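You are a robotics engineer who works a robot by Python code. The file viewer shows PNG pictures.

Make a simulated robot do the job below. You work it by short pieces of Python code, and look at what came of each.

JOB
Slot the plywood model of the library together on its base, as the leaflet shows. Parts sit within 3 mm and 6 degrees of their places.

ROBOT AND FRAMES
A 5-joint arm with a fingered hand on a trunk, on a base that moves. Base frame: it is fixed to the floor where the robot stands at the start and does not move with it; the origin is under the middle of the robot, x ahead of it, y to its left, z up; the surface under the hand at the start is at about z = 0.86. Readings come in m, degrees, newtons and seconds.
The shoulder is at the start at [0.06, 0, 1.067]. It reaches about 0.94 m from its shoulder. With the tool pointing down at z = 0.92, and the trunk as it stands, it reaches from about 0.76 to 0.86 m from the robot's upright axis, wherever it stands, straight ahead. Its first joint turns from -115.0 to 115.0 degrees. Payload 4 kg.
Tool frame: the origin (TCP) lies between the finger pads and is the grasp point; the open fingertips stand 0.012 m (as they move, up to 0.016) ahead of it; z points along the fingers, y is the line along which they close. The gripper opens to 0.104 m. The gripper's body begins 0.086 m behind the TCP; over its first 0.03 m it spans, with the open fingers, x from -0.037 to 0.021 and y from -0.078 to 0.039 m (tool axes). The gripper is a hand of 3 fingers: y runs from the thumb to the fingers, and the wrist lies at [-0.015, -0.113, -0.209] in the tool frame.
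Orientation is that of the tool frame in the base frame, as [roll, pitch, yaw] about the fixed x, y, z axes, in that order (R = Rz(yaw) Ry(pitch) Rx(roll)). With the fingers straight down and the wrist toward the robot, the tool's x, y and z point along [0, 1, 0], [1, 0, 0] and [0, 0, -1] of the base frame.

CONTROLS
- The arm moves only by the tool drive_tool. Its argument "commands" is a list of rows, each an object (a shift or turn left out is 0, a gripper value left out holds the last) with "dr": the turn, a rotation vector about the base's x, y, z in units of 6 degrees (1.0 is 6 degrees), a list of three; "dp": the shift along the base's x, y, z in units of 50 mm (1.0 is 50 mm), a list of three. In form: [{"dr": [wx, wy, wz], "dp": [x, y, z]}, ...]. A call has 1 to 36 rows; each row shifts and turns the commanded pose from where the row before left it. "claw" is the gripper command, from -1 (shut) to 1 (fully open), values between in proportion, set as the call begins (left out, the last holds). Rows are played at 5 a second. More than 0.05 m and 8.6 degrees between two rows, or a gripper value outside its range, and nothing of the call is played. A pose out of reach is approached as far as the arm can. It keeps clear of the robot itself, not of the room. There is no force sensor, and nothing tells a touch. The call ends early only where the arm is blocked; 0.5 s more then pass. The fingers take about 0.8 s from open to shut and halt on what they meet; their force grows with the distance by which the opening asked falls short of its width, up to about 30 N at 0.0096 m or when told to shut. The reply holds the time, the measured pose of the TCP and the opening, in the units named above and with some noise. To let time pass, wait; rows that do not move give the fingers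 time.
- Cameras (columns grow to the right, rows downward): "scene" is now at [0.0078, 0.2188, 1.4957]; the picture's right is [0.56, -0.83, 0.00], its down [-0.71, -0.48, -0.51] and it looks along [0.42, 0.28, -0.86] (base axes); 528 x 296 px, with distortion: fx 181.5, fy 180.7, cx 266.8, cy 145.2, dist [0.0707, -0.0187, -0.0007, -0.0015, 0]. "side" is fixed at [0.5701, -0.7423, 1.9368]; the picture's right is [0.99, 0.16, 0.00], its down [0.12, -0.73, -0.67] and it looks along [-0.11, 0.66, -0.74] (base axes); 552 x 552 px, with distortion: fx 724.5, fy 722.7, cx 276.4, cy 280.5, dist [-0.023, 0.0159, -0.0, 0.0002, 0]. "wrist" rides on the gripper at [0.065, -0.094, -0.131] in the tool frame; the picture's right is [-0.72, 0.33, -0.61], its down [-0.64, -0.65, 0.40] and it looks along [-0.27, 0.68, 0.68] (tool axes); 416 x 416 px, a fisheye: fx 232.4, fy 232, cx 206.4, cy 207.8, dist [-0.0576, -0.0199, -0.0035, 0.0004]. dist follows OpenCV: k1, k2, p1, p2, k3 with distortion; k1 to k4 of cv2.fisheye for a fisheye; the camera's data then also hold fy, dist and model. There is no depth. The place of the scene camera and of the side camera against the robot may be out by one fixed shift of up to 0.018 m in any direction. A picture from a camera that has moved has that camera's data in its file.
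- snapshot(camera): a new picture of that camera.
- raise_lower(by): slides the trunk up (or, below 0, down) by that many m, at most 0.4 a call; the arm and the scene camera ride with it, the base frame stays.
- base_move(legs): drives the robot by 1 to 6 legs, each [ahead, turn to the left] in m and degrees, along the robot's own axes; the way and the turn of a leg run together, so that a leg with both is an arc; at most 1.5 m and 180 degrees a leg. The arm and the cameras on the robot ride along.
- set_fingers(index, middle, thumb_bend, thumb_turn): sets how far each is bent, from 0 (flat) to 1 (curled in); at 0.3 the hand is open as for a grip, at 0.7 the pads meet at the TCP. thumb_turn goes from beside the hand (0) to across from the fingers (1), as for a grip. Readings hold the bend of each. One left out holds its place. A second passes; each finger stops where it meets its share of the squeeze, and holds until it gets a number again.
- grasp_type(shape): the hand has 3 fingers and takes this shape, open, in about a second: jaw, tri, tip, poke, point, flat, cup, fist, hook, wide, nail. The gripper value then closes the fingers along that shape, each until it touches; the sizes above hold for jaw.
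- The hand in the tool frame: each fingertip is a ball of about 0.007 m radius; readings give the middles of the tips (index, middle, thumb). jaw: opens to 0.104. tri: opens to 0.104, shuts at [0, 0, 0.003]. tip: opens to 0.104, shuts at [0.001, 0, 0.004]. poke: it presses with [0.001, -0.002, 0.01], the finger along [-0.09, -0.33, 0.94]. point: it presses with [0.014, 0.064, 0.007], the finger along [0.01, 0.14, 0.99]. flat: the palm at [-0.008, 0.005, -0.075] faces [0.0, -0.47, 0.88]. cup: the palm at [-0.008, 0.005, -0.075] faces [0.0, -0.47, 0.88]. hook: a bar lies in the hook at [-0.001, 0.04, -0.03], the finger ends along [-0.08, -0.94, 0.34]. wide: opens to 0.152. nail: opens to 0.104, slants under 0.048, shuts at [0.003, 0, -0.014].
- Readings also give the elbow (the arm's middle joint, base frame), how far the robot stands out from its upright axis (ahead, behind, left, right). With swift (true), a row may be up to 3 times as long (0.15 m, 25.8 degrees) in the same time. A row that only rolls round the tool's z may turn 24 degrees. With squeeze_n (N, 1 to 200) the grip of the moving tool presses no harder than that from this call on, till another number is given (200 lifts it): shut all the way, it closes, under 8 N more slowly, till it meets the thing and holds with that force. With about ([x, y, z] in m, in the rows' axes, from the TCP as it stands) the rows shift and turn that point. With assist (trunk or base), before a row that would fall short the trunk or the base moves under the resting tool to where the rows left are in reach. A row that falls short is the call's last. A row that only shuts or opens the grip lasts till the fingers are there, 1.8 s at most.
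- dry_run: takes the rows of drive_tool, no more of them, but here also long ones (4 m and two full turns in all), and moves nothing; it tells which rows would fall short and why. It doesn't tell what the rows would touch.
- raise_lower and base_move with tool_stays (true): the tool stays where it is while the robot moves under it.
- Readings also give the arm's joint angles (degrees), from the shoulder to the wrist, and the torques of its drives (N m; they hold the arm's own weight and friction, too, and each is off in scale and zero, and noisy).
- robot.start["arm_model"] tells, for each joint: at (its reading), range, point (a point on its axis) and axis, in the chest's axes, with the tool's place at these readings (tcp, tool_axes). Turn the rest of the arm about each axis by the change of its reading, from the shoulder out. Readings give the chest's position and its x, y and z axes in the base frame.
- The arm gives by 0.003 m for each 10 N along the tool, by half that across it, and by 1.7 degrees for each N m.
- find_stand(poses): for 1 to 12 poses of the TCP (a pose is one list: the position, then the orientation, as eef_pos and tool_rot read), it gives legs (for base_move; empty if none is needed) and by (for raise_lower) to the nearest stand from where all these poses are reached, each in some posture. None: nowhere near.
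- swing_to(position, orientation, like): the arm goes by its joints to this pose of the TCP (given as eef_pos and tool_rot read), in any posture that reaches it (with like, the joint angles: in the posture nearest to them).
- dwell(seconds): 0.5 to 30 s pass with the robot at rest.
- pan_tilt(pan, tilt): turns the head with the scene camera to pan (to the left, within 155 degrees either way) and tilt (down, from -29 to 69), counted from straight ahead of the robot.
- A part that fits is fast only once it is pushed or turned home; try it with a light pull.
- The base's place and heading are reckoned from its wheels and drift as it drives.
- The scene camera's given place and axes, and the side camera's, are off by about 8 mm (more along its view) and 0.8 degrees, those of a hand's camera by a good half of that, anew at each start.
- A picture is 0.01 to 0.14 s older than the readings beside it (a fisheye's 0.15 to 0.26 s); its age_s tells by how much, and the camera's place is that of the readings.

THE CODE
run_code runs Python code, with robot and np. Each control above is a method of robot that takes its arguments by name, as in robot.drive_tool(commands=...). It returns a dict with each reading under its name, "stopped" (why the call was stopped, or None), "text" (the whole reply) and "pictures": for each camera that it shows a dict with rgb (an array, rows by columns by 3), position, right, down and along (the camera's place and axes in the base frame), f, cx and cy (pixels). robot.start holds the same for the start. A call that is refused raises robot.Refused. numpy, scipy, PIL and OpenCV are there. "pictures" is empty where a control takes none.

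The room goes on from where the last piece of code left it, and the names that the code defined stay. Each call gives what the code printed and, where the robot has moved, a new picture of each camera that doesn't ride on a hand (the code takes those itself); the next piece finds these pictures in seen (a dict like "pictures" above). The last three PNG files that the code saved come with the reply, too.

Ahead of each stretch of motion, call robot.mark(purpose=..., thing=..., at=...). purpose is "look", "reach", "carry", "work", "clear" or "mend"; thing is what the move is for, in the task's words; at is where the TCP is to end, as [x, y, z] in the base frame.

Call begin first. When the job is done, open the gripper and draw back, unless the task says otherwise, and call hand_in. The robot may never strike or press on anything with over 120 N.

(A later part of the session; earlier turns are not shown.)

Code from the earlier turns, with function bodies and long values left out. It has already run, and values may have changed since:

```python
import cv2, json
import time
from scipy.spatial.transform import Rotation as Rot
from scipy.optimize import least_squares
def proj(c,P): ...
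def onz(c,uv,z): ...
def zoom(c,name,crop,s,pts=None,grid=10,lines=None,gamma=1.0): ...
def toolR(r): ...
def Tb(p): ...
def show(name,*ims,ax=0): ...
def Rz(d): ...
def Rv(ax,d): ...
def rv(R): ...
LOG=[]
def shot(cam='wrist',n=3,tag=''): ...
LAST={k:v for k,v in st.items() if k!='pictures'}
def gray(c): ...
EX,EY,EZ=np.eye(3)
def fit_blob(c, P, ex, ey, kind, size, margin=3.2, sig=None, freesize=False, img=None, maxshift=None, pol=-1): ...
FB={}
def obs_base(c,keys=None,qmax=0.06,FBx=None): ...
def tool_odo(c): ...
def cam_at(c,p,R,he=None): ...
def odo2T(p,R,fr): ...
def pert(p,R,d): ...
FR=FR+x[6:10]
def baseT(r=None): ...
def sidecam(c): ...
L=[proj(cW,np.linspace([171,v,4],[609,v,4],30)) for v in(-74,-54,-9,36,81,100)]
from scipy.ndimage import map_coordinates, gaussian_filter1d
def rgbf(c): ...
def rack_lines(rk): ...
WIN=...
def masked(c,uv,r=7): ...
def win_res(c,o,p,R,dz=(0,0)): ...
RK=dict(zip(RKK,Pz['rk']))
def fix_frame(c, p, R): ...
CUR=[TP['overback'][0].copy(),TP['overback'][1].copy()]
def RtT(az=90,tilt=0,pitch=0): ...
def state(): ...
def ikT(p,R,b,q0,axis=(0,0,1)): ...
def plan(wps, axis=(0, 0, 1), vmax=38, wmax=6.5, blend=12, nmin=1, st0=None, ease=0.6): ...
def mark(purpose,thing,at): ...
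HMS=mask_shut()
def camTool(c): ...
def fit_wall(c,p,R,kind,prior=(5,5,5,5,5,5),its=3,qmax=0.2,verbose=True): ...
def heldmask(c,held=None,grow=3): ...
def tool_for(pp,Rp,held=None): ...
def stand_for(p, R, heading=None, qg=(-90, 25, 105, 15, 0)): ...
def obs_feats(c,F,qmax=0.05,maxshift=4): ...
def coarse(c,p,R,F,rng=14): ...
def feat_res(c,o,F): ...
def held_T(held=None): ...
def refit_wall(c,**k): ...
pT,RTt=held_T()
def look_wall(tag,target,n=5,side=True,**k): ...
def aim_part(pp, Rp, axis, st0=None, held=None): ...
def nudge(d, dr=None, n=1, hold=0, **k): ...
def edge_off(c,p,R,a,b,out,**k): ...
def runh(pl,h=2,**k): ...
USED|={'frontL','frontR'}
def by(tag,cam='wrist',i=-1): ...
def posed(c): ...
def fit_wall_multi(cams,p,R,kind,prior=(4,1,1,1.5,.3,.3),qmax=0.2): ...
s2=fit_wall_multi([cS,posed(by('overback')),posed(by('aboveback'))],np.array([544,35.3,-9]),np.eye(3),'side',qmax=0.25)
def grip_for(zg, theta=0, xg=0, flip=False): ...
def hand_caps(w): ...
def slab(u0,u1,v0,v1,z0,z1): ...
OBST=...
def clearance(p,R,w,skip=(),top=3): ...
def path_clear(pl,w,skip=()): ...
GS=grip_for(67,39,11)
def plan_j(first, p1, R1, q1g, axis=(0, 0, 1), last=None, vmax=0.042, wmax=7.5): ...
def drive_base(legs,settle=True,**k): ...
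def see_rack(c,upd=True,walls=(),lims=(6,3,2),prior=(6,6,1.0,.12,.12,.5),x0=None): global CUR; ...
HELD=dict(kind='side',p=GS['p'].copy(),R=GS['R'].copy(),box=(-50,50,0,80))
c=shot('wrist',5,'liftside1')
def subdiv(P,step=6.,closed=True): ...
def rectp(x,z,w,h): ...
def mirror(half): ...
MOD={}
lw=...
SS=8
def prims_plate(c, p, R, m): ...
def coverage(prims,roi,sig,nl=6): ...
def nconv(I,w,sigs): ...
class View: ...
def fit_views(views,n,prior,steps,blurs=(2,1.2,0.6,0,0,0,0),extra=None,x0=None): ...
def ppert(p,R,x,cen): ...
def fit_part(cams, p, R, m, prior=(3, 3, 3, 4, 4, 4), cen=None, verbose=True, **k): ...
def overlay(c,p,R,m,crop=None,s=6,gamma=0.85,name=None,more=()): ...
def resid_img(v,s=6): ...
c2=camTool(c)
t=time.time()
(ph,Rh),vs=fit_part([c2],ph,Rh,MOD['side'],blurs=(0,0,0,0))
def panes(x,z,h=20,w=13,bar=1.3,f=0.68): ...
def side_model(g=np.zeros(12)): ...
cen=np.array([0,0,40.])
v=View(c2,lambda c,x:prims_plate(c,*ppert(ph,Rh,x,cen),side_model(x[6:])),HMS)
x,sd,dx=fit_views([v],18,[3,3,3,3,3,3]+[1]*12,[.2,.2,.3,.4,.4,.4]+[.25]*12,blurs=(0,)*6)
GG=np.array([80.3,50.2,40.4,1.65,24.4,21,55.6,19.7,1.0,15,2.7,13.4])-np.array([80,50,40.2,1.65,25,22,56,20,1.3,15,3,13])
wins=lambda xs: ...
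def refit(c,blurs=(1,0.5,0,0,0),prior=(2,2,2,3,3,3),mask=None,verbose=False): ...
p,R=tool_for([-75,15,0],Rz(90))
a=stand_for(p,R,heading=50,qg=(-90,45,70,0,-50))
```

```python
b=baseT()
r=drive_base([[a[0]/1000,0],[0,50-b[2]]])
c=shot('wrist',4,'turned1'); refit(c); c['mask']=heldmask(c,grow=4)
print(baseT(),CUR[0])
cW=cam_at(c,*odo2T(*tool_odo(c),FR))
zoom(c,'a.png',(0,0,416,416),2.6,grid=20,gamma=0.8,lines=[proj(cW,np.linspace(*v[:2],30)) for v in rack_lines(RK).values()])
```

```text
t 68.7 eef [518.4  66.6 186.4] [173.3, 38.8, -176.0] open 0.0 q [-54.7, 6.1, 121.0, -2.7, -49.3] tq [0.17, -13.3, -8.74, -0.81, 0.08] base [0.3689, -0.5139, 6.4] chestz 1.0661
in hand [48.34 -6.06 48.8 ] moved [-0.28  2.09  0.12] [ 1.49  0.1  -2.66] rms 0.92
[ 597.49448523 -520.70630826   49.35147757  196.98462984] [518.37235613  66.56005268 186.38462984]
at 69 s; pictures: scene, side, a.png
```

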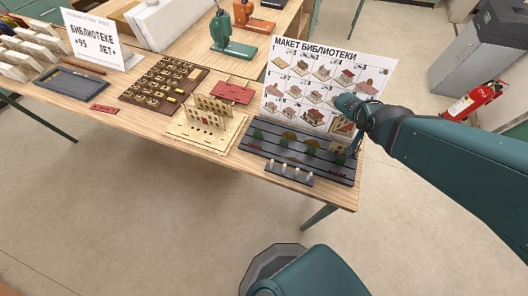

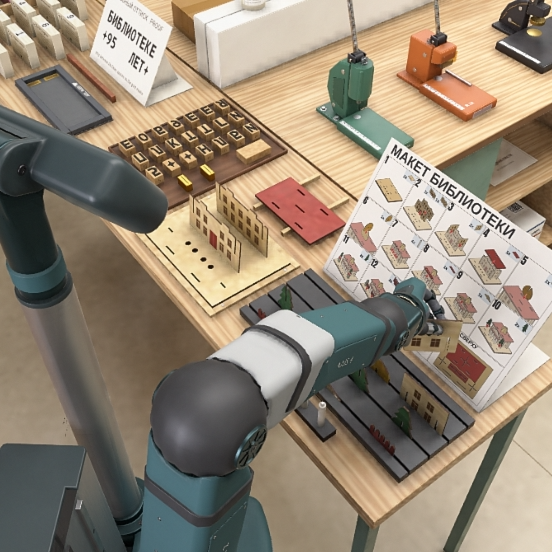

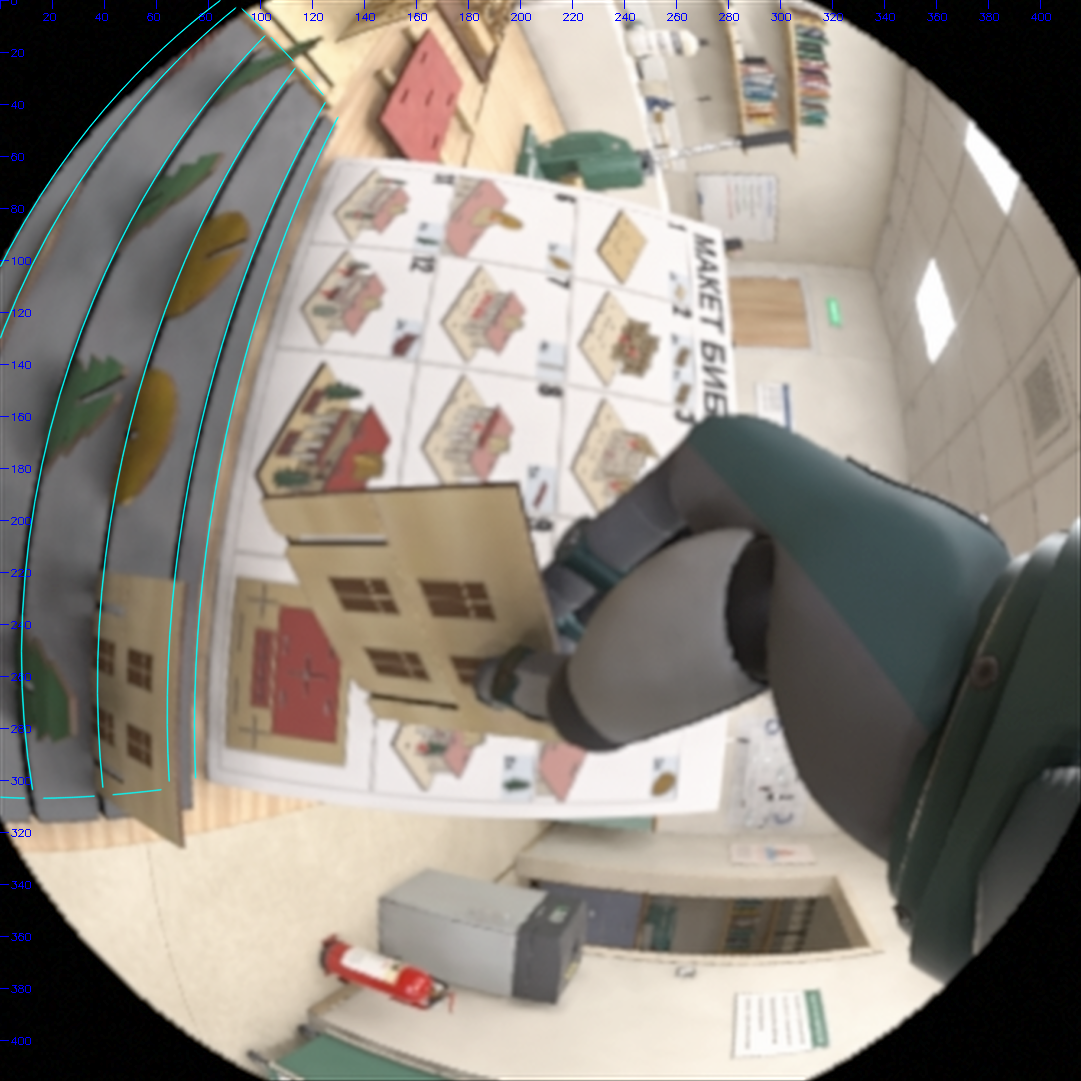

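```python
print(LAST['fingertips'])
cW=see_rack(c,walls=[(*s2,'side')],lims=(5,3,2),prior=(12,8,1.5,.15,.15,1),x0=[-10,0,0,0,0,0])
p,R=tool_for([-75,15,0],Rz(90)); print(p,rv(R@RtT(180,39).T)); q,b=state(); print(b)
print(ikT(p,R,b,[-95,70,35,20,-46]),ikT(p,R,b,[-95,70,35,20,-46],EX),stand_for(p,R,qg=(-90,70,35,20,-46)))
for x in LOG[-8:]: print(x['time'],x['fingertips'],x['bend'])
```

```text
[[0.0061, 0.0043, 0.0042], [-0.0105, 0.0053, 0.0032], [-0.0005, -0.007, 0.0023]]
seen [506.4  65.8 186.3] turn [ 22.67 -33.75  48.41] corr [-12.47   0.07  -0.11   0.26   0.11   0.98] sd [0.4 0.5 0.5] [('g0', 12), ('g1', 63), ('g2', 33), ('g3', 61), ('B', 84), ('R1', 6)] [{1: [-0.1, -0.1], 3: [-0.0, 0.0]}]
[-75.44419466  23.96472801  68.36823122] [-1.96365917  5.18737033  4.20115649]
[ 595.21734297 -520.15777725   50.30552261  195.96740776]
(array([-95.66232284,  75.72790528,  21.98115788,  27.62227267,
       -47.58168082]), np.float64(-1.853025977689014), np.float64(3.97234532193444e-12)) (array([-95.78418908,  72.2865172 ,  29.59972377,  21.80627933,
       -50.63706444]), np.float64(3.0039800564523236), np.float64(2.1217854739813843e-13)) (np.float64(28.132958103825512), array([-97.50810983,  80.68989501,  12.30122295,  32.32043219,
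       -47.58324741]), np.float64(-0.006333236108167481), array([ 613.18568477, -498.51055977,   50.30552261,  195.96740776]))
54.6 [[0.006, 0.0159, 0.0035], [-0.0116, 0.0169, 0.0042], [0.0004, -0.0173, 0.0018]] [0.63, 0.63, 0.62, 1.0]
56.2 [[0.006, 0.0159, 0.0035], [-0.0116, 0.0169, 0.0042], [0.0004, -0.0173, 0.0018]] [0.63, 0.63, 0.62, 1.0]
56.7 [[0.006, 0.0159, 0.0035], [-0.0116, 0.0169, 0.0042], [0.0004, -0.0173, 0.0018]] [0.63, 0.63, 0.62, 1.0]
57.9 [[0.006, 0.0159, 0.0035], [-0.0116, 0.0169, 0.0042], [0.0004, -0.0173, 0.0018]] [0.63, 0.63, 0.62, 1.0]
59.3 [[0.0061, 0.0043, 0.0042], [-0.0097, 0.0057, 0.0033], [0.0002, -0.0074, 0.0025]] [0.7, 0.71, 0.7, 1.0]
61.7 [[0.0061, 0.0043, 0.0042], [-0.0086, 0.0048, 0.004], [-0.0005, -0.007, 0.0023]] [0.7, 0.7, 0.7, 1.0]
68.7 [[0.0061, 0.0043, 0.0042], [-0.0105, 0.0053, 0.0032], [-0.0005, -0.007, 0.0023]] [0.7, 0.71, 0.7, 1.0]
69.2 [[0.0061, 0.0043, 0.0042], [-0.0105, 0.0053, 0.0032], [-0.0005, -0.007, 0.0023]] [0.7, 0.71, 0.7, 1.0]
at 69 s; pictures: none, as the robot has not moved
```

```python
def part_pts(m,p,R):
    Q=subdiv(m['poly'],4); return p+np.c_[Q[:,0],np.zeros(len(Q)),Q[:,1]]@R.T
def part_clear(pl,skip=(),last=None):
    out=[]
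    for p,R in pl['poses'][1:last]:
        P=part_pts(MOD[HELD['kind']],p+R@HELD['p'],R@HELD['R'])
        out.append(min((round(float(np.linalg.norm(np.maximum(0,np.maximum(lo-P,P-hi)),axis=1).min()),1),k) for k,(lo,hi) in OBST.items() if k.rstrip('_') not in skip))
    return sorted(out)[:2]
OBST.pop('side1')
p,R,t_=aim_part([-75,15,98],Rz(90),EZ); print(t_)
pl=plan([(p+[60,0,14],R),(p,R,25)],blend=20,vmax=42); print(pl['q'],path_clear(pl,0),part_clear(pl),robot.dry_run(commands=pl['rows'])['text'])
runh(pl)
c=shot('wrist',5,'hoverL'); refit(c); c['mask']=heldmask(c,grow=2); cs=shot('side',3,'hoverL')
cW=cam_at(c,*odo2T(*tool_odo(c),FR))
PL={'back':(np.array([0.2,50,0.]),Rv(EX,-1.76)),'front':(np.array([0.3,-20,0.]),np.eye(3))}
L=[]
for k,(pp,RR) in PL.items(): L+=[(np.vstack([u,u[:1]]),(0,255,255)) for l,u in prims_plate(cW,pp,RR,MOD[k]) if l==1]
zoom(c,'a.png',(0,100,260,360),4.4,grid=20,lines=L)
```

```text
-1.8079108438049376
Traceback (most recent call last):
  File "code54", line 12, in <module>
    pl=plan([(p+[60,0,14],R),(p,R,25)],blend=20,vmax=42); print(pl['q'],path_clear(pl,0),part_clear(pl),robot.dry_run(commands=pl['rows'])['text'])
  File "code21", line 47, in plan
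    assert e<0.05 and (qq>=QLO).all() and (qq<=QHI).all(),('ik',pos(x),qq,e)
           ^^^^^^^^^^^^^^^^^^^^^^^^^^^^^^^^^^^^^^^^^^^^^^
AssertionError: ('ik', array([-66.314216  ,  23.97427929, 168.43251523]), array([-95.32388999,  72.48832046,  12.30126015,  40.29970514,
       -47.60429737]), np.float64(2.1575146024182006))
at 69 s; pictures: none, as the robot has not moved
```

```python
def after_leg(b,d,t):
    h=np.radians(b[2]); tt=np.radians(t)
    if abs(tt)<1e-6: dx,dy=d*np.cos(h),d*np.sin(h)
    else: dx,dy=d/tt*(np.sin(h+tt)-np.sin(h)),-d/tt*(np.cos(h+tt)-np.cos(h))
    return np.array([b[0]+dx,b[1]+dy,b[2]+t,b[3]])
q,b=state(); p,R=tool_for([-75,15,0],Rz(90))
for d_,t_ in[(20,25),(30,35),(35,45),(40,40),(45,45),(40,55)]:
    b1=after_leg(b,d_,t_); o=ikT(p,R,b1,[-60,60,45,10,-46]); o2=ikT(p+[0,0,100],R,b1,o[0])
    print(d_,t_,np.round(b1),np.round(o[0]),round(o[1],2),np.round(o2[0]),round(o2[2],2),'leg gap',round(np.hypot(b1[0]-576,b1[1]+119)-18))
print(Tb(onz(posed(c) if False else by('turned','scene'),[(333,185)],0.0))*1000)
sc=shot('scene',3,'legcheck'); zoom(sc,'a.png',(220,170,400,296),6,grid=20)
```

```text
20 25 [ 604. -503.   75.  196.] [-72.  63.  46.  16. -48.] -0.71 [-72.  59.  38.  28. -48.] 0.0 leg gap 367
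30 35 [ 606. -493.   85.  196.] [-62.  60.  53.  13. -48.] -0.35 [-62.  54.  46.  24. -48.] 0.0 leg gap 357
35 45 [ 605. -488.   95.  196.] [-52.  57.  59.  10. -48.] -0.48 [-52.  51.  53.  22. -48.] 0.0 leg gap 352
40 40 [ 608. -483.   90.  196.] [-58.  58.  57.  11. -48.] 0.1 [-58.  52.  51.  23. -48.] 0.0 leg gap 348
45 45 [ 608. -478.   95.  196.] [-53.  56.  60.   9. -48.] 0.18 [-53.  50.  54.  21. -48.] 0.0 leg gap 343
40 55 [ 603. -483.  105.  196.] [-42.  54.  63.   8. -48.] -0.76 [-42.  48.  58.  19. -48.] 0.0 leg gap 347
[[ 577.3399766   -89.95664247 -869.14800819]]
at 69 s; pictures: a.png
```

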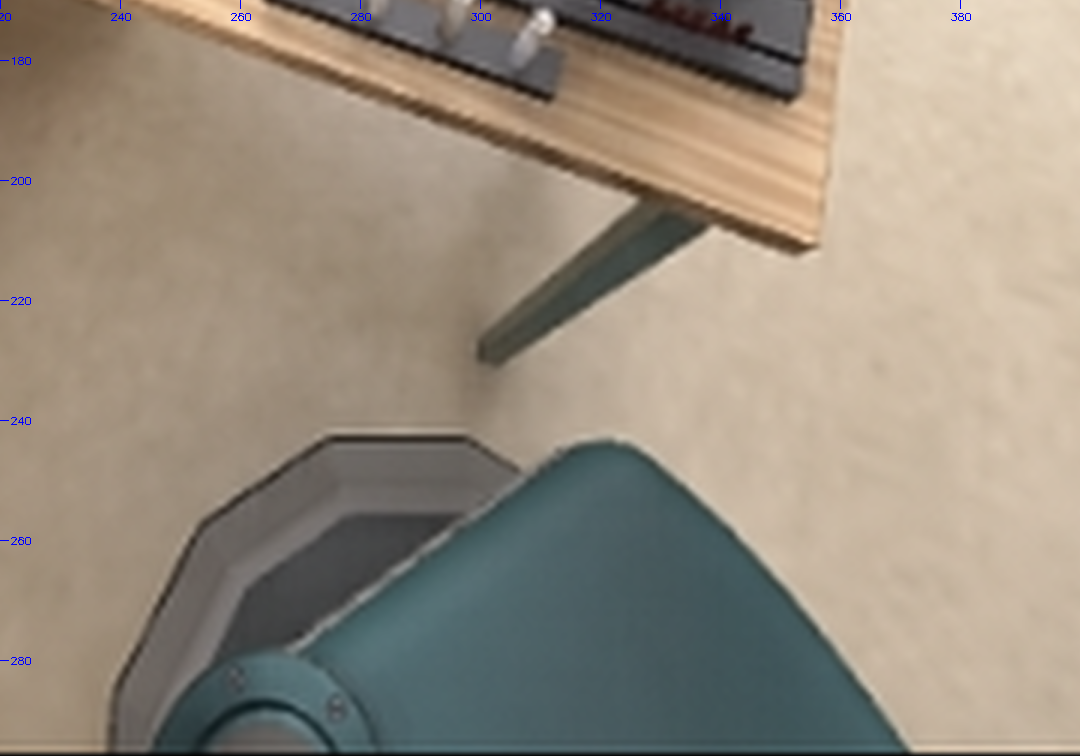

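```python
drive_base([[0.030,35]],settle=False)
CUR=list(odo2T(np.array(LAST['eef_pos'])*1000,toolR(LAST),FR))
p,R,t_=aim_part([-75,15,98],Rz(90),EZ); print(t_)
pl=plan([(p+[50,0,10],R),(p,R,25)],blend=20,vmax=42); print(pl['q'],path_clear(pl,0),part_clear(pl),robot.dry_run(commands=pl['rows'])['text'])
runh(pl)
c=shot('wrist',5,'hoverL'); refit(c); c['mask']=heldmask(c,grow=2); cs=shot('side',3,'hoverL')
cW=cam_at(c,*odo2T(*tool_odo(c),FR))
PL={'back':(np.array([0.2,50,0.]),Rv(EX,-1.76)),'front':(np.array([0.3,-20,0.]),np.eye(3))}
def outl(cW,PL_=None):
    L=[]
    for k,(pp,RR) in (PL_ or PL).items(): L+=[(np.vstack([u,u[:1]]),(0,255,255)) for l,u in prims_plate(cW,pp,RR,MOD[k.rstrip('LR12')]) if l==1]
    return L
zoom(c,'a.png',(0,100,260,360),4.4,grid=20,lines=outl(cW))
```

```text
t 71.3 eef [197.2 -64.4 185.7] [173.4, 38.7, -140.8] open 0.0 q [-54.7, 6.0, 121.1, -2.8, -49.3] tq [-0.49, -14.27, -8.05, -0.76, 0.13] base [0.3943, -0.5025, 41.1] chestz 1.0655
-0.3026042812282922
[-62.08379813  54.06515169  47.70065203  23.56489299 -47.58566129] [(70.9, 'btab-1', 0), (71.3, 'btab-1', 0)] [(14.7, 'btab-1'), (17.7, 'btab-1')] every row is in reach
fingertips at the last pose, as now bent (base frame): [[0.262, 0.345, 1.029], [0.27, 0.355, 1.039], [0.273, 0.34, 1.033]]
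aim [-75.4  24.  166.4] left -0.00 rows 13
t 74.1 eef [-74.8  24.7 165.9] [173.5, 37.0, -134.3] open 0.0 q [-62.2, 54.2, 47.5, 23.6, -47.6] tq [-0.42, -29.95, -9.05, -0.83, 0.07] base [0.3943, -0.5025, 41.0] chestz 1.0655
in hand [48.76 -7.91 48.26] moved [-0.53 -1.91  0.  ] [-1.47  0.33  1.29] rms 0.99
at 74 s; pictures: scene, side, a.png
```

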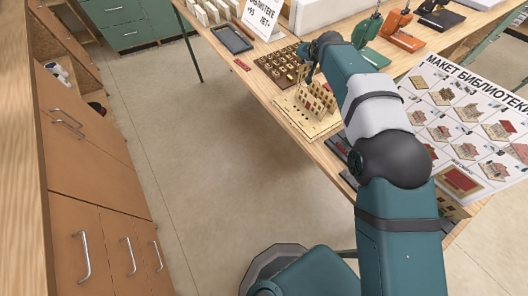

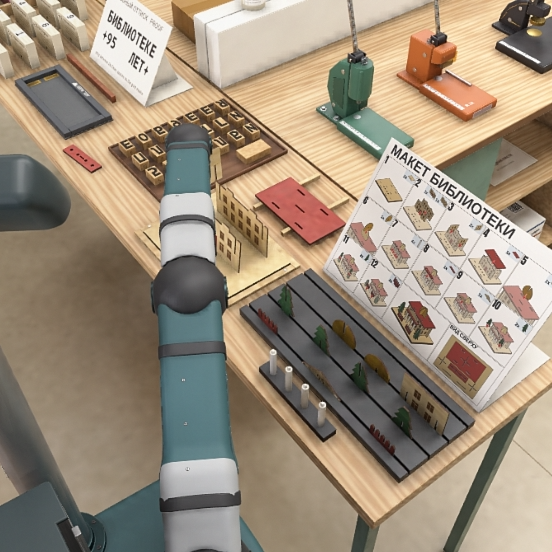

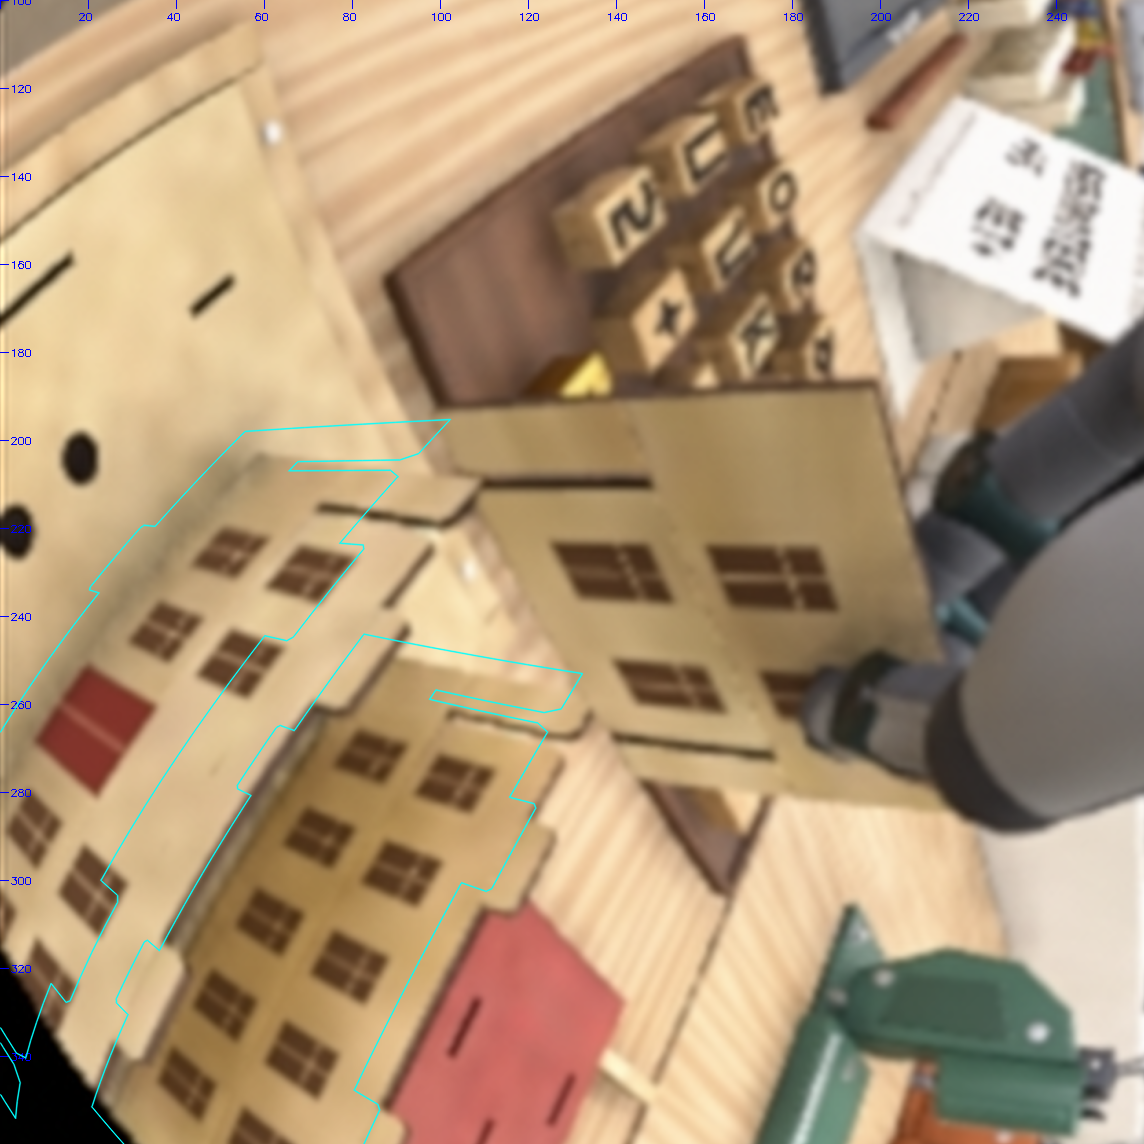

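```python
from matplotlib.path import Path as MPath
def hidden(cpos,P,plates,skip=None,pad=1.5):
    P=np.atleast_2d(P); h=np.zeros(len(P),bool)
    for k,(pp,RR) in plates.items():
        if k==skip: continue
        m=MOD[k.rstrip('LR12')]
        if 'poly' not in m: continue
        a=RR.T@(cpos-pp); b=(P-pp)@RR
        for y in(-pad,pad):
            t=(y-a[1])/(b[:,1]-a[1]+1e-12); X=a+(b-a)*t[:,None]
            h|=(t>0)&(t<0.995)&MPath(np.array(m['poly'])).contains_points(X[:,[0,2]])
    return h
def vis_wins(c,k,pp,RR,plates):
    kind=k.rstrip('LR12'); sy=np.sign((c['position']-pp)@RR[:,1]); out=[]
    for i,(x,z) in enumerate(WIN[kind]):
        Q=pp+np.array([[x+a,1.5*sy,z+b] for a,b in((-9,-13),(9,-13),(9,13),(-9,13),(0,0))])@RR.T
        d=Q[4]-c['position']
        if abs(d@RR[:,1])/np.linalg.norm(d)>0.2 and not hidden(c['position'],Q,plates,k).any() and not any(masked(c,u,1) for u in proj(c,Q)): out.append(i)
    return out
def obs_win2(c,k,pp,RR,plates,qmax=0.16,maxshift=5):
    kind=k.rstrip('LR12'); sy=np.sign((c['position']-pp)@RR[:,1]); out={}
    for i in vis_wins(c,k,pp,RR,plates):
        x,z=WIN[kind][i]; q=np.array([x,1.5*sy,z])
        o=fit_blob(c,pp+RR@q,RR[:,0],RR[:,2],'rect',(13,20),margin=2.4 if c['model']=='fisheye' else 1.8,sig=0.85 if c['model']=='fisheye' else 0.4,maxshift=maxshift)
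        if o and o['q']<qmax: o['q_']=q; out[i]=o
    return out
def vis_feats(c,F,plates):
    out=[]
    for k,(p,kind,sz) in F.items():
        if k in USED: continue
        P=np.r_[p,0.][:3]; Q=P+np.array([[a*(sz[0]/2+2),b*(sz[-1]/2+3),0] for a in(-1,0,1) for b in(-1,1)])
        if not hidden(c['position'],Q,plates).any() and not any(masked(c,u,1) for u in proj(c,Q)): out.append(k)
    return out
LEAN={'back':1.5,'front':1.5}
def see_model(c,rng=0,prior=(2,2,1.5,.2,.2,.4),F=None,upd=True,lean=None,verbose=True):
    global CUR
    F=F or FB; lean=LEAN if lean is None else lean; p0,R0=odo2T(*tool_odo(c),FR); WK=[k for k in PL if k.rstrip('LR12') in WIN]; x=np.zeros(6+len(WK))
    def wp(x): return {**PL,**{k:(PL[k][0],PL[k][1]@Rv(EX,a+1e-9)) for k,a in zip(WK,x[6:])}}
    if rng:
        cW=cam_at(c,p0,R0); G=cv2.GaussianBlur(gray(c),(0,0),1.5); D=G-cv2.GaussianBlur(G,(0,0),7); P=[]
        for k in vis_feats(cW,F,PL): P+=[np.r_[F[k][0],0.][:3]+[a*F[k][2][0]*.3,0,0] for a in(-1,0,1)]
        for k in WK:
            for i in vis_wins(cW,k,*PL[k],PL): xx,zz=WIN[k.rstrip('LR12')][i]; P+=[PL[k][0]+PL[k][1]@[xx+a,0,zz+b] for a,b in((-3,-4),(3,-4),(0,5))]
        P=np.array(P); d=np.array([(a,b,0) for a in np.arange(-rng,rng+1) for b in np.arange(-rng,rng+1)],float)
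        uv=proj(cW,P[None]-d[:,None]); x[:3]=d[np.argmin(map_coordinates(D,[uv[...,1],uv[...,0]],order=1).sum(1))]
    for it in range(3):
        cW=cam_at(c,*pert(p0,R0,x)); W_=wp(x); o=obs_base(cW,vis_feats(cW,F,W_) or ['none'],0.07,F); ow={k:obs_win2(cW,k,*W_[k],W_) for k in WK}
        def f(x):
            cW=cam_at(c,*pert(p0,R0,x)); W_=wp(x)
            return np.concatenate([feat_res(cW,o,F),x[:6]/prior,x[6:]/[lean.get(k,0.2) for k in WK]]+[win_res(cW,ow[k],*W_[k]) for k in WK])
        s_=least_squares(f,x,loss='soft_l1'); x=s_.x
    p,R=pert(p0,R0,x); cW=cam_at(c,p,R); c['pose']=(p,R); sd=np.sqrt(np.diag(np.linalg.inv(s_.jac.T@s_.jac))); c['ob']=o
    if verbose: print('seen',np.round(p,2),'corr',np.round(x[:6],2),'sd',np.round(sd[:3],2),list(o),{k:(len(ow[k]),round(float(rv(wp(x)[k][1]@(Rz(-90) if k[0]=='s' else np.eye(3)))[0 if k[0]!='s' else 1]),2)) for k in WK},'rms %.2f'%s_.fun.std())
    if upd: fix_frame(c,p,R); CUR=[p.copy(),R.copy()]; PL.update(wp(x))
    return cW
cW=see_model(c,rng=14,prior=(12,12,1.5,.2,.2,1))
pT,RTt=held_T(); print('part',np.round(pT-[-75,15,0],2),np.round(rv(RTt@Rz(-90)),2))
zoom(c,'a.png',(0,100,260,360),4.4,grid=20,lines=outl(cW,{**PL,'sideL':(pT,RTt)}))
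print(aim_part([-75,15,40],Rz(90),EZ)[2])
```

```text
Traceback (most recent call last):
  File "code57", line 2, in <module>
    from matplotlib.path import Path as MPath
ModuleNotFoundError: No module named 'matplotlib'
at 74 s; pictures: none, as the robot has not moved
```

```python
def inpoly(poly,X):
    Q=np.asarray(poly,np.float32); return np.array([cv2.pointPolygonTest(Q,(float(a),float(b)),False)>=0 for a,b in np.clip(X,-1e5,1e5)])
def hidden(cpos,P,plates,skip=None,pad=1.5):
    P=np.atleast_2d(P); h=np.zeros(len(P),bool)
    for k,(pp,RR) in plates.items():
        if k==skip: continue
        m=MOD[k.rstrip('LR12')]
        a=RR.T@(cpos-pp); b=(P-pp)@RR
        for y in(-pad,pad):
            t=(y-a[1])/(b[:,1]-a[1]+1e-12); X=a+(b-a)*t[:,None]
            h|=(t>0)&(t<0.995)&inpoly(m['poly'],X[:,[0,2]])
    return h
def vis_wins(c,k,pp,RR,plates):
    kind=k.rstrip('LR12'); sy=np.sign((c['position']-pp)@RR[:,1]); out=[]
    for i,(x,z) in enumerate(WIN[kind]):
        Q=pp+np.array([[x+a,1.5*sy,z+b] for a,b in((-9,-13),(9,-13),(9,13),(-9,13),(0,0))])@RR.T
        d=Q[4]-c['position']
        if abs(d@RR[:,1])/np.linalg.norm(d)>0.2 and not hidden(c['position'],Q,plates,k).any() and not any(masked(c,u,1) for u in proj(c,Q)): out.append(i)
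    return out
def obs_win2(c,k,pp,RR,plates,qmax=0.16,maxshift=5):
    kind=k.rstrip('LR12'); sy=np.sign((c['position']-pp)@RR[:,1]); out={}
    for i in vis_wins(c,k,pp,RR,plates):
        x,z=WIN[kind][i]; q=np.array([x,1.5*sy,z])
        o=fit_blob(c,pp+RR@q,RR[:,0],RR[:,2],'rect',(13,20),margin=2.4 if c['model']=='fisheye' else 1.8,sig=0.85 if c['model']=='fisheye' else 0.4,maxshift=maxshift)
        if o and o['q']<qmax: o['q_']=q; out[i]=o
    return out
def vis_feats(c,F,plates):
    out=[]
    for k,(p,kind,sz) in F.items():
        if k in USED: continue
        P=np.r_[p,0.][:3]; Q=P+np.array([[a*(sz[0]/2+2),b*(sz[-1]/2+3),0] for a in(-1,0,1) for b in(-1,1)])
        if not hidden(c['position'],Q,plates).any() and not any(masked(c,u,1) for u in proj(c,Q)): out.append(k)
    return out
LEAN={'back':1.5,'front':1.5}
def see_model(c,rng=0,prior=(2,2,1.5,.2,.2,.4),F=None,upd=True,lean=None,verbose=True):
    global CUR
    F=F or FB; lean=LEAN if lean is None else lean; p0,R0=odo2T(*tool_odo(c),FR); WK=[k for k in PL if k.rstrip('LR12') in WIN]; x=np.zeros(6+len(WK))
    def wp(x): return {**PL,**{k:(PL[k][0],PL[k][1]@Rv(EX,a+1e-9)) for k,a in zip(WK,x[6:])}}
    if rng:
        cW=cam_at(c,p0,R0); G=cv2.GaussianBlur(gray(c),(0,0),1.5); D=G-cv2.GaussianBlur(G,(0,0),7); P=[]
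        for k in vis_feats(cW,F,PL): P+=[np.r_[F[k][0],0.][:3]+[a*F[k][2][0]*.3,0,0] for a in(-1,0,1)]
        for k in WK:
            for i in vis_wins(cW,k,*PL[k],PL): xx,zz=WIN[k.rstrip('LR12')][i]; P+=[PL[k][0]+PL[k][1]@[xx+a,0,zz+b] for a,b in((-3,-4),(3,-4),(0,5))]
        P=np.array(P); d=np.array([(a,b,0) for a in np.arange(-rng,rng+1) for b in np.arange(-rng,rng+1)],float)
        uv=proj(cW,P[None]-d[:,None]); x[:3]=d[np.argmin(map_coordinates(D,[uv[...,1],uv[...,0]],order=1).sum(1))]
    for it in range(3):
        cW=cam_at(c,*pert(p0,R0,x)); W_=wp(x); o=obs_base(cW,vis_feats(cW,F,W_) or ['none'],0.07,F); ow={k:obs_win2(cW,k,*W_[k],W_) for k in WK}
        def f(x):
            cW=cam_at(c,*pert(p0,R0,x)); W_=wp(x)
            return np.concatenate([feat_res(cW,o,F),x[:6]/prior,x[6:]/[lean.get(k,0.2) for k in WK]]+[win_res(cW,ow[k],*W_[k]) for k in WK])
        s_=least_squares(f,x,loss='soft_l1'); x=s_.x
    p,R=pert(p0,R0,x); cW=cam_at(c,p,R); c['pose']=(p,R); sd=np.sqrt(np.diag(np.linalg.inv(s_.jac.T@s_.jac))); c['ob']=o
    if verbose: print('seen',np.round(p,2),'corr',np.round(x[:6],2),'sd',np.round(sd[:3],2),list(o),{k:(len(ow[k]),round(float(rv(wp(x)[k][1]@(Rz(-90) if k[0]=='s' else np.eye(3)))[0 if k[0]!='s' else 1]),2)) for k in WK},'rms %.2f'%s_.fun.std())
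    if upd: fix_frame(c,p,R); CUR=[p.copy(),R.copy()]; PL.update(wp(x))
    return cW
def outl(cW,PL_=None):
    L=[]
    for k,(pp,RR) in (PL_ or PL).items(): L+=[(np.vstack([u,u[:1]]),(0,255,255)) for l,u in prims_plate(cW,pp,RR,MOD[k.rstrip('LR12')]) if l==1]
    return L
cW=see_model(c,rng=14,prior=(12,12,1.5,.2,.2,1))
pT,RTt=held_T(); print('part',np.round(pT-[-75,15,0],2),np.round(rv(RTt@Rz(-90)),2))
zoom(c,'a.png',(0,100,260,360),4.4,grid=20,lines=outl(cW,{**PL,'sideL':(pT,RTt)}))
print(aim_part([-75,15,40],Rz(90),EZ)[2])
```

```text
seen [-75.8   16.99 164.15] corr [-0.6  -7.41 -0.91  0.31 -0.13  0.12] sd [0.44 0.74 0.34] ['hoL', 'treeL'] {'back': (10, -1.73), 'front': (0, 0.0)} rms 0.43
part [ 1.7  -7.16 95.74] [-0.05 -1.62  1.1 ]
0.057535786167597004
at 74 s; pictures: a.png
```

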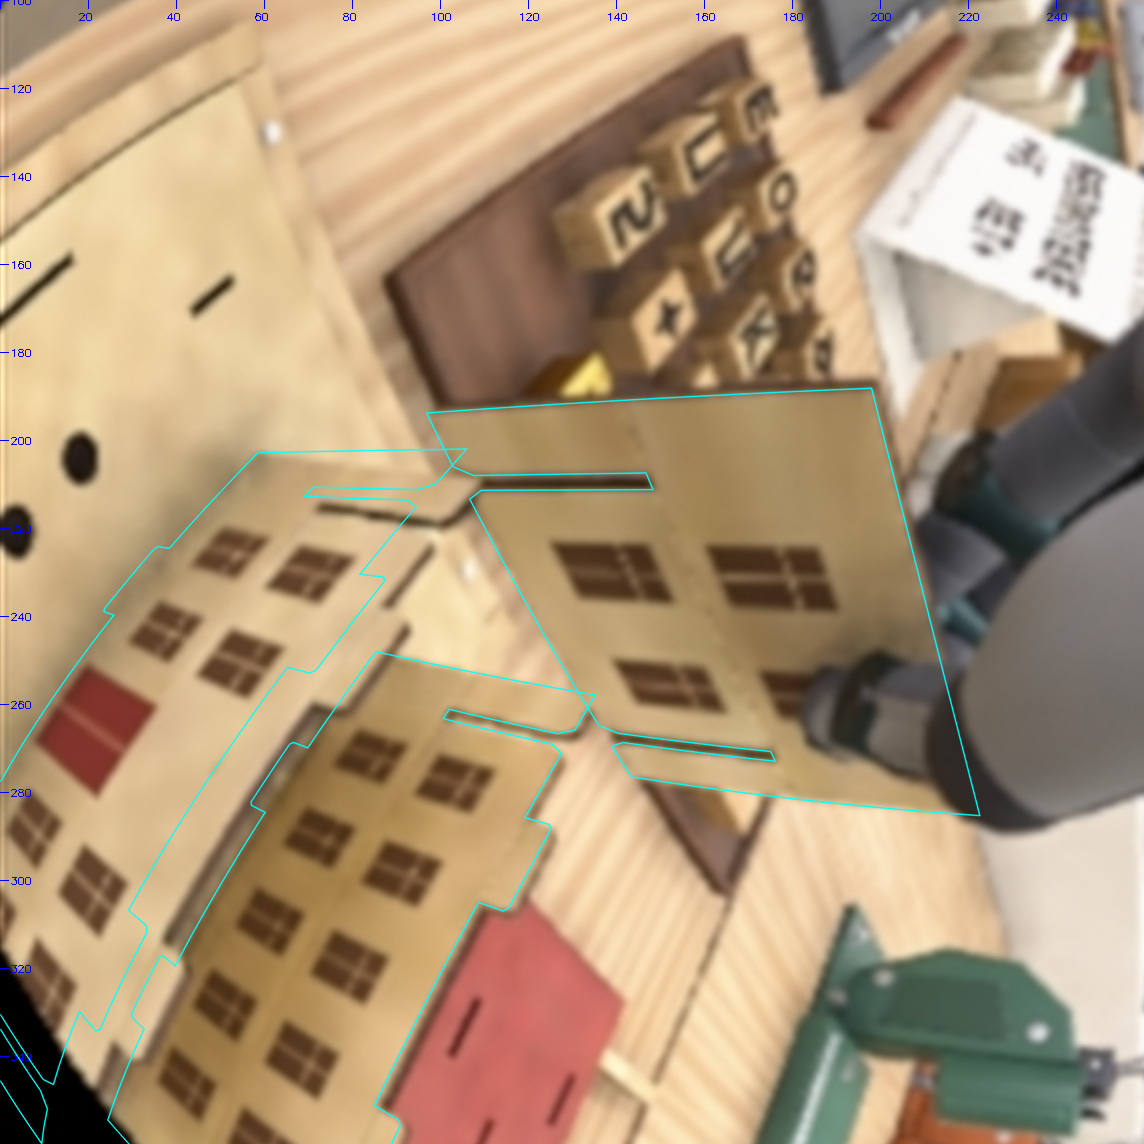

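```python
cS=sidecam(by('hoverL','side')); cS1=sidecam(by('overside1','side'))
sc=shot('side',1,'x')
for ln in(-4,-6):
    o=obs_win2(cW,'front',PL['front'][0],Rv(EX,ln),{},qmax=0.2,maxshift=8); print(ln,{i:np.round(v['d'],1).tolist() for i,v in o.items()})
(pf,Rf),o=fit_wall(cW,PL['front'][0],Rv(EX,-5),'front'); print(pf,rv(Rf))
cW['mask']=c['mask']
(pf,Rf),vs=fit_part([cW],pf,Rf,MOD['front']); print(pf,rv(Rf))
show('a.png',overlay(cW,pf,Rf,MOD['front'],s=5,crop=(0,190,130,360)),overlay(cS1,pf,Rf,MOD['front'],s=9),ax=1)
```

```text
-4 {0: [0.8, 1.4], 1: [1.6, 2.0], 2: [0.6, 1.5], 3: [1.1, 2.2], 5: [0.0, 2.5]}
-6 {0: [0.0, -0.4], 1: [-0.0, -1.0], 2: [0.1, -0.3], 3: [-0.0, -0.8], 5: [-0.1, -0.6]}
windows [0, 1, 2, 3, 5] rms px 0.02 sd [0.52 0.68 0.92 0.51 0.49 0.37]
[-9.62100681e-05 -1.91912780e+01 -1.19843791e+00] [-5.3839629   0.23799428  0.32354539]
fit [ 0.19 -0.73  1.05 -0.88 -0.52 -0.34] sd [0.02 0.05 0.07 0.05 0.05 0.04] last 0.07 rms [1.32]
[ 5.56960902e-01 -2.04314382e+01 -1.80478968e-02] [-6.26753623 -0.29681715  0.01365664]
at 74 s; pictures: a.png
```

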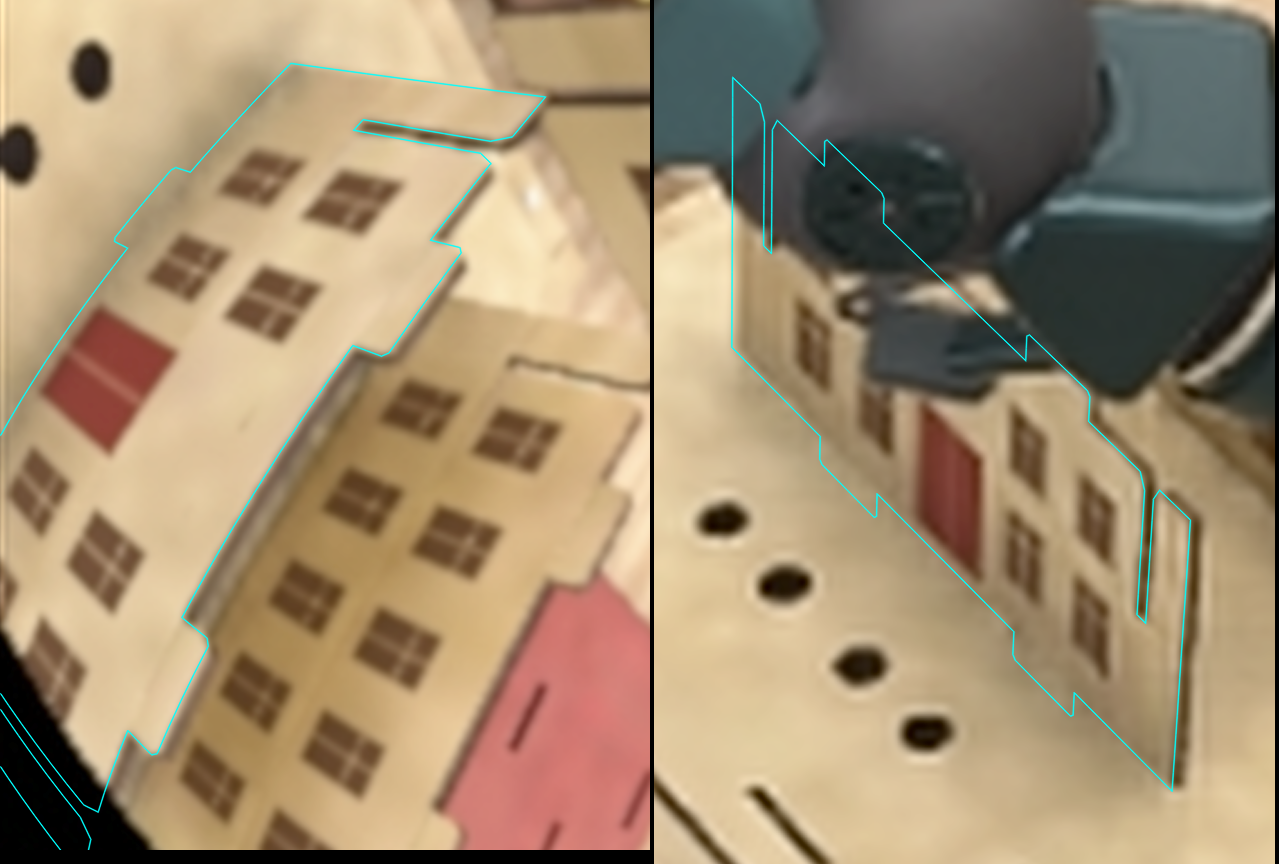

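```python
PL['front']=(np.array([0.3,-20.2,0.]),Rv(EX,-5.8)); LEAN={'back':1.0,'front':1.0}
cW=see_model(c,prior=(3,3,1.5,.2,.2,.5))
def wall_v(k,z): return (PL[k][0]+PL[k][1]@[0,0,z])[1]
dv=((wall_v('front',40)+20)+(wall_v('back',40)-50))/2; print(wall_v('front',40),wall_v('back',40),dv)
p,R,t_=aim_part([-74.8,15+dv,83.5],Rz(90),EZ); print(t_)
runh(plan([(p+[0,0,4],R,10),(p,R,6)],blend=3))
def look_side(tag,target,n=5,Rt=Rz(90),pic=True,crop=(20,150,230,330),s=5):
    c=shot('wrist',n,tag); refit(c); c['mask']=heldmask(c,grow=1); cW=see_model(c); pT,RTt=held_T()
    print('part off',np.round(pT-target,2),np.round(rv(RTt@Rt.T),2))
    if pic: zoom(c,'a.png',crop,s,grid=0)
    return c,cW
c,cW=look_side('hoverL2',np.array([-74.8,15+dv,0]))
```

```text
seen [-76.02  17.07 164.2 ] corr [-0.22  0.07 -0.58  0.27 -0.22 -0.05] sd [0.36 0.63 0.32] ['hoL', 'treeL'] {'back': (10, -1.81), 'front': (5, -5.83)} rms 0.48
-16.13596798709306 51.265191254597234 2.5646116337520866
-0.16752372622336312
aim [-75.2  26.7 152. ] left -0.00 rows 5
t 75.3 eef [-75.   26.7 152.9] [171.0, 37.2, -137.1] open 0.0 q [-61.5, 54.7, 49.2, 19.7, -46.5] tq [-0.2, -30.45, -9.26, -0.88, 0.07] base [0.3943, -0.5025, 41.0] chestz 1.0655
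in hand [48.66 -7.91 48.23] moved [ 0.06 -0.    0.08] [ 0.04 -0.08  0.01] rms 0.91
seen [-75.82  27.44 154.05] corr [-1.09  0.93  1.36  0.29 -0.18 -0.  ] sd [0.3  0.58 0.3 ] ['hoL', 'treeL'] {'back': (10, -1.79), 'front': (5, -5.85)} rms 0.56
part off [-1.05  0.97 85.65] [ 0.22  0.36 -0.2 ]
at 75 s; pictures: scene, side, a.png
```

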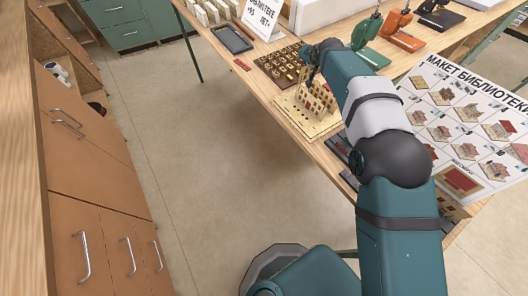

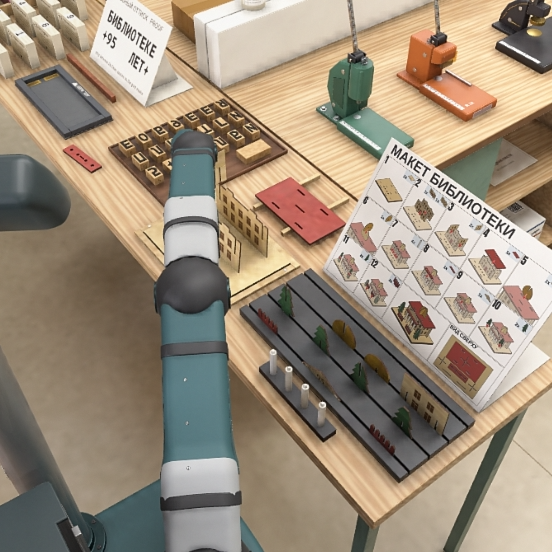

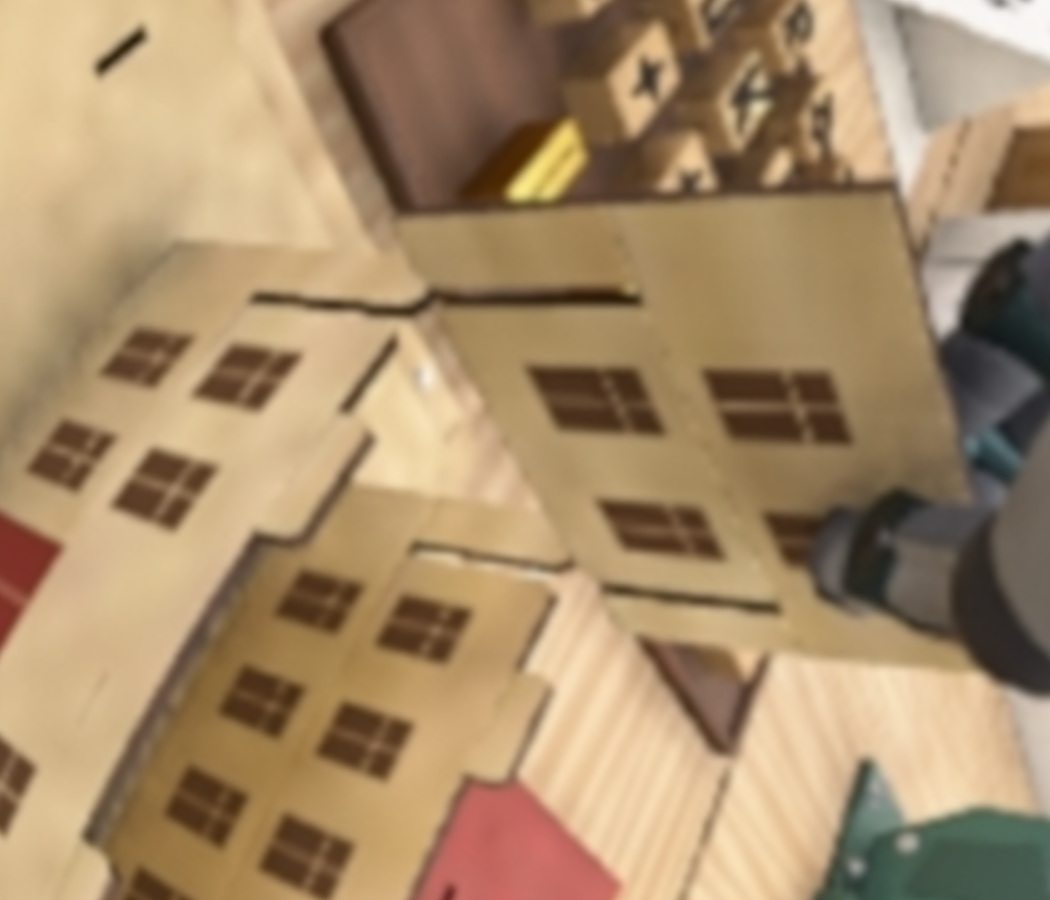

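```python
mark('work','side wall',CUR[0]+[1,-3.5,-86])
p=CUR[0]; d=np.array([1.0,-0.9,0])
runh(plan([(p+d+[0,0,-3],None,2),(p+d+[0,0,-11],None,2.5),(p+d+[0,0,-40],None,8)],blend=0,ease=0))
c,cW=look_side('inL1',np.array([-74.8,15+dv,0]))
```

```text
aim [-74.8  26.5 114. ] left 0.01 rows 11
t 77.6 eef [-76.5  27.1 113.6] [171.0, 37.2, -137.1] open 0.0 q [-61.5, 56.5, 52.5, 14.6, -46.5] tq [-0.57, -29.66, -9.68, -0.79, 0.09] base [0.3943, -0.5025, 41.0] chestz 1.0655
in hand [48.4  -7.14 49.33] moved [ 0.84  0.89 -0.62] [-0.06  0.03 -0.26] rms 1.21
seen [-74.32  26.43 113.54] corr [ 1.95 -0.13 -0.38  0.17 -0.25  0.05] sd [0.23 0.38 0.35] ['hiL', 'hoL', 'treeL', 'fenceL'] {'back': (4, -1.63), 'front': (1, -5.85)} rms 0.65
part off [-0.33  0.65 44.55] [ 0.06  0.21 -0.41]
at 78 s; pictures: scene, side, a.png
```

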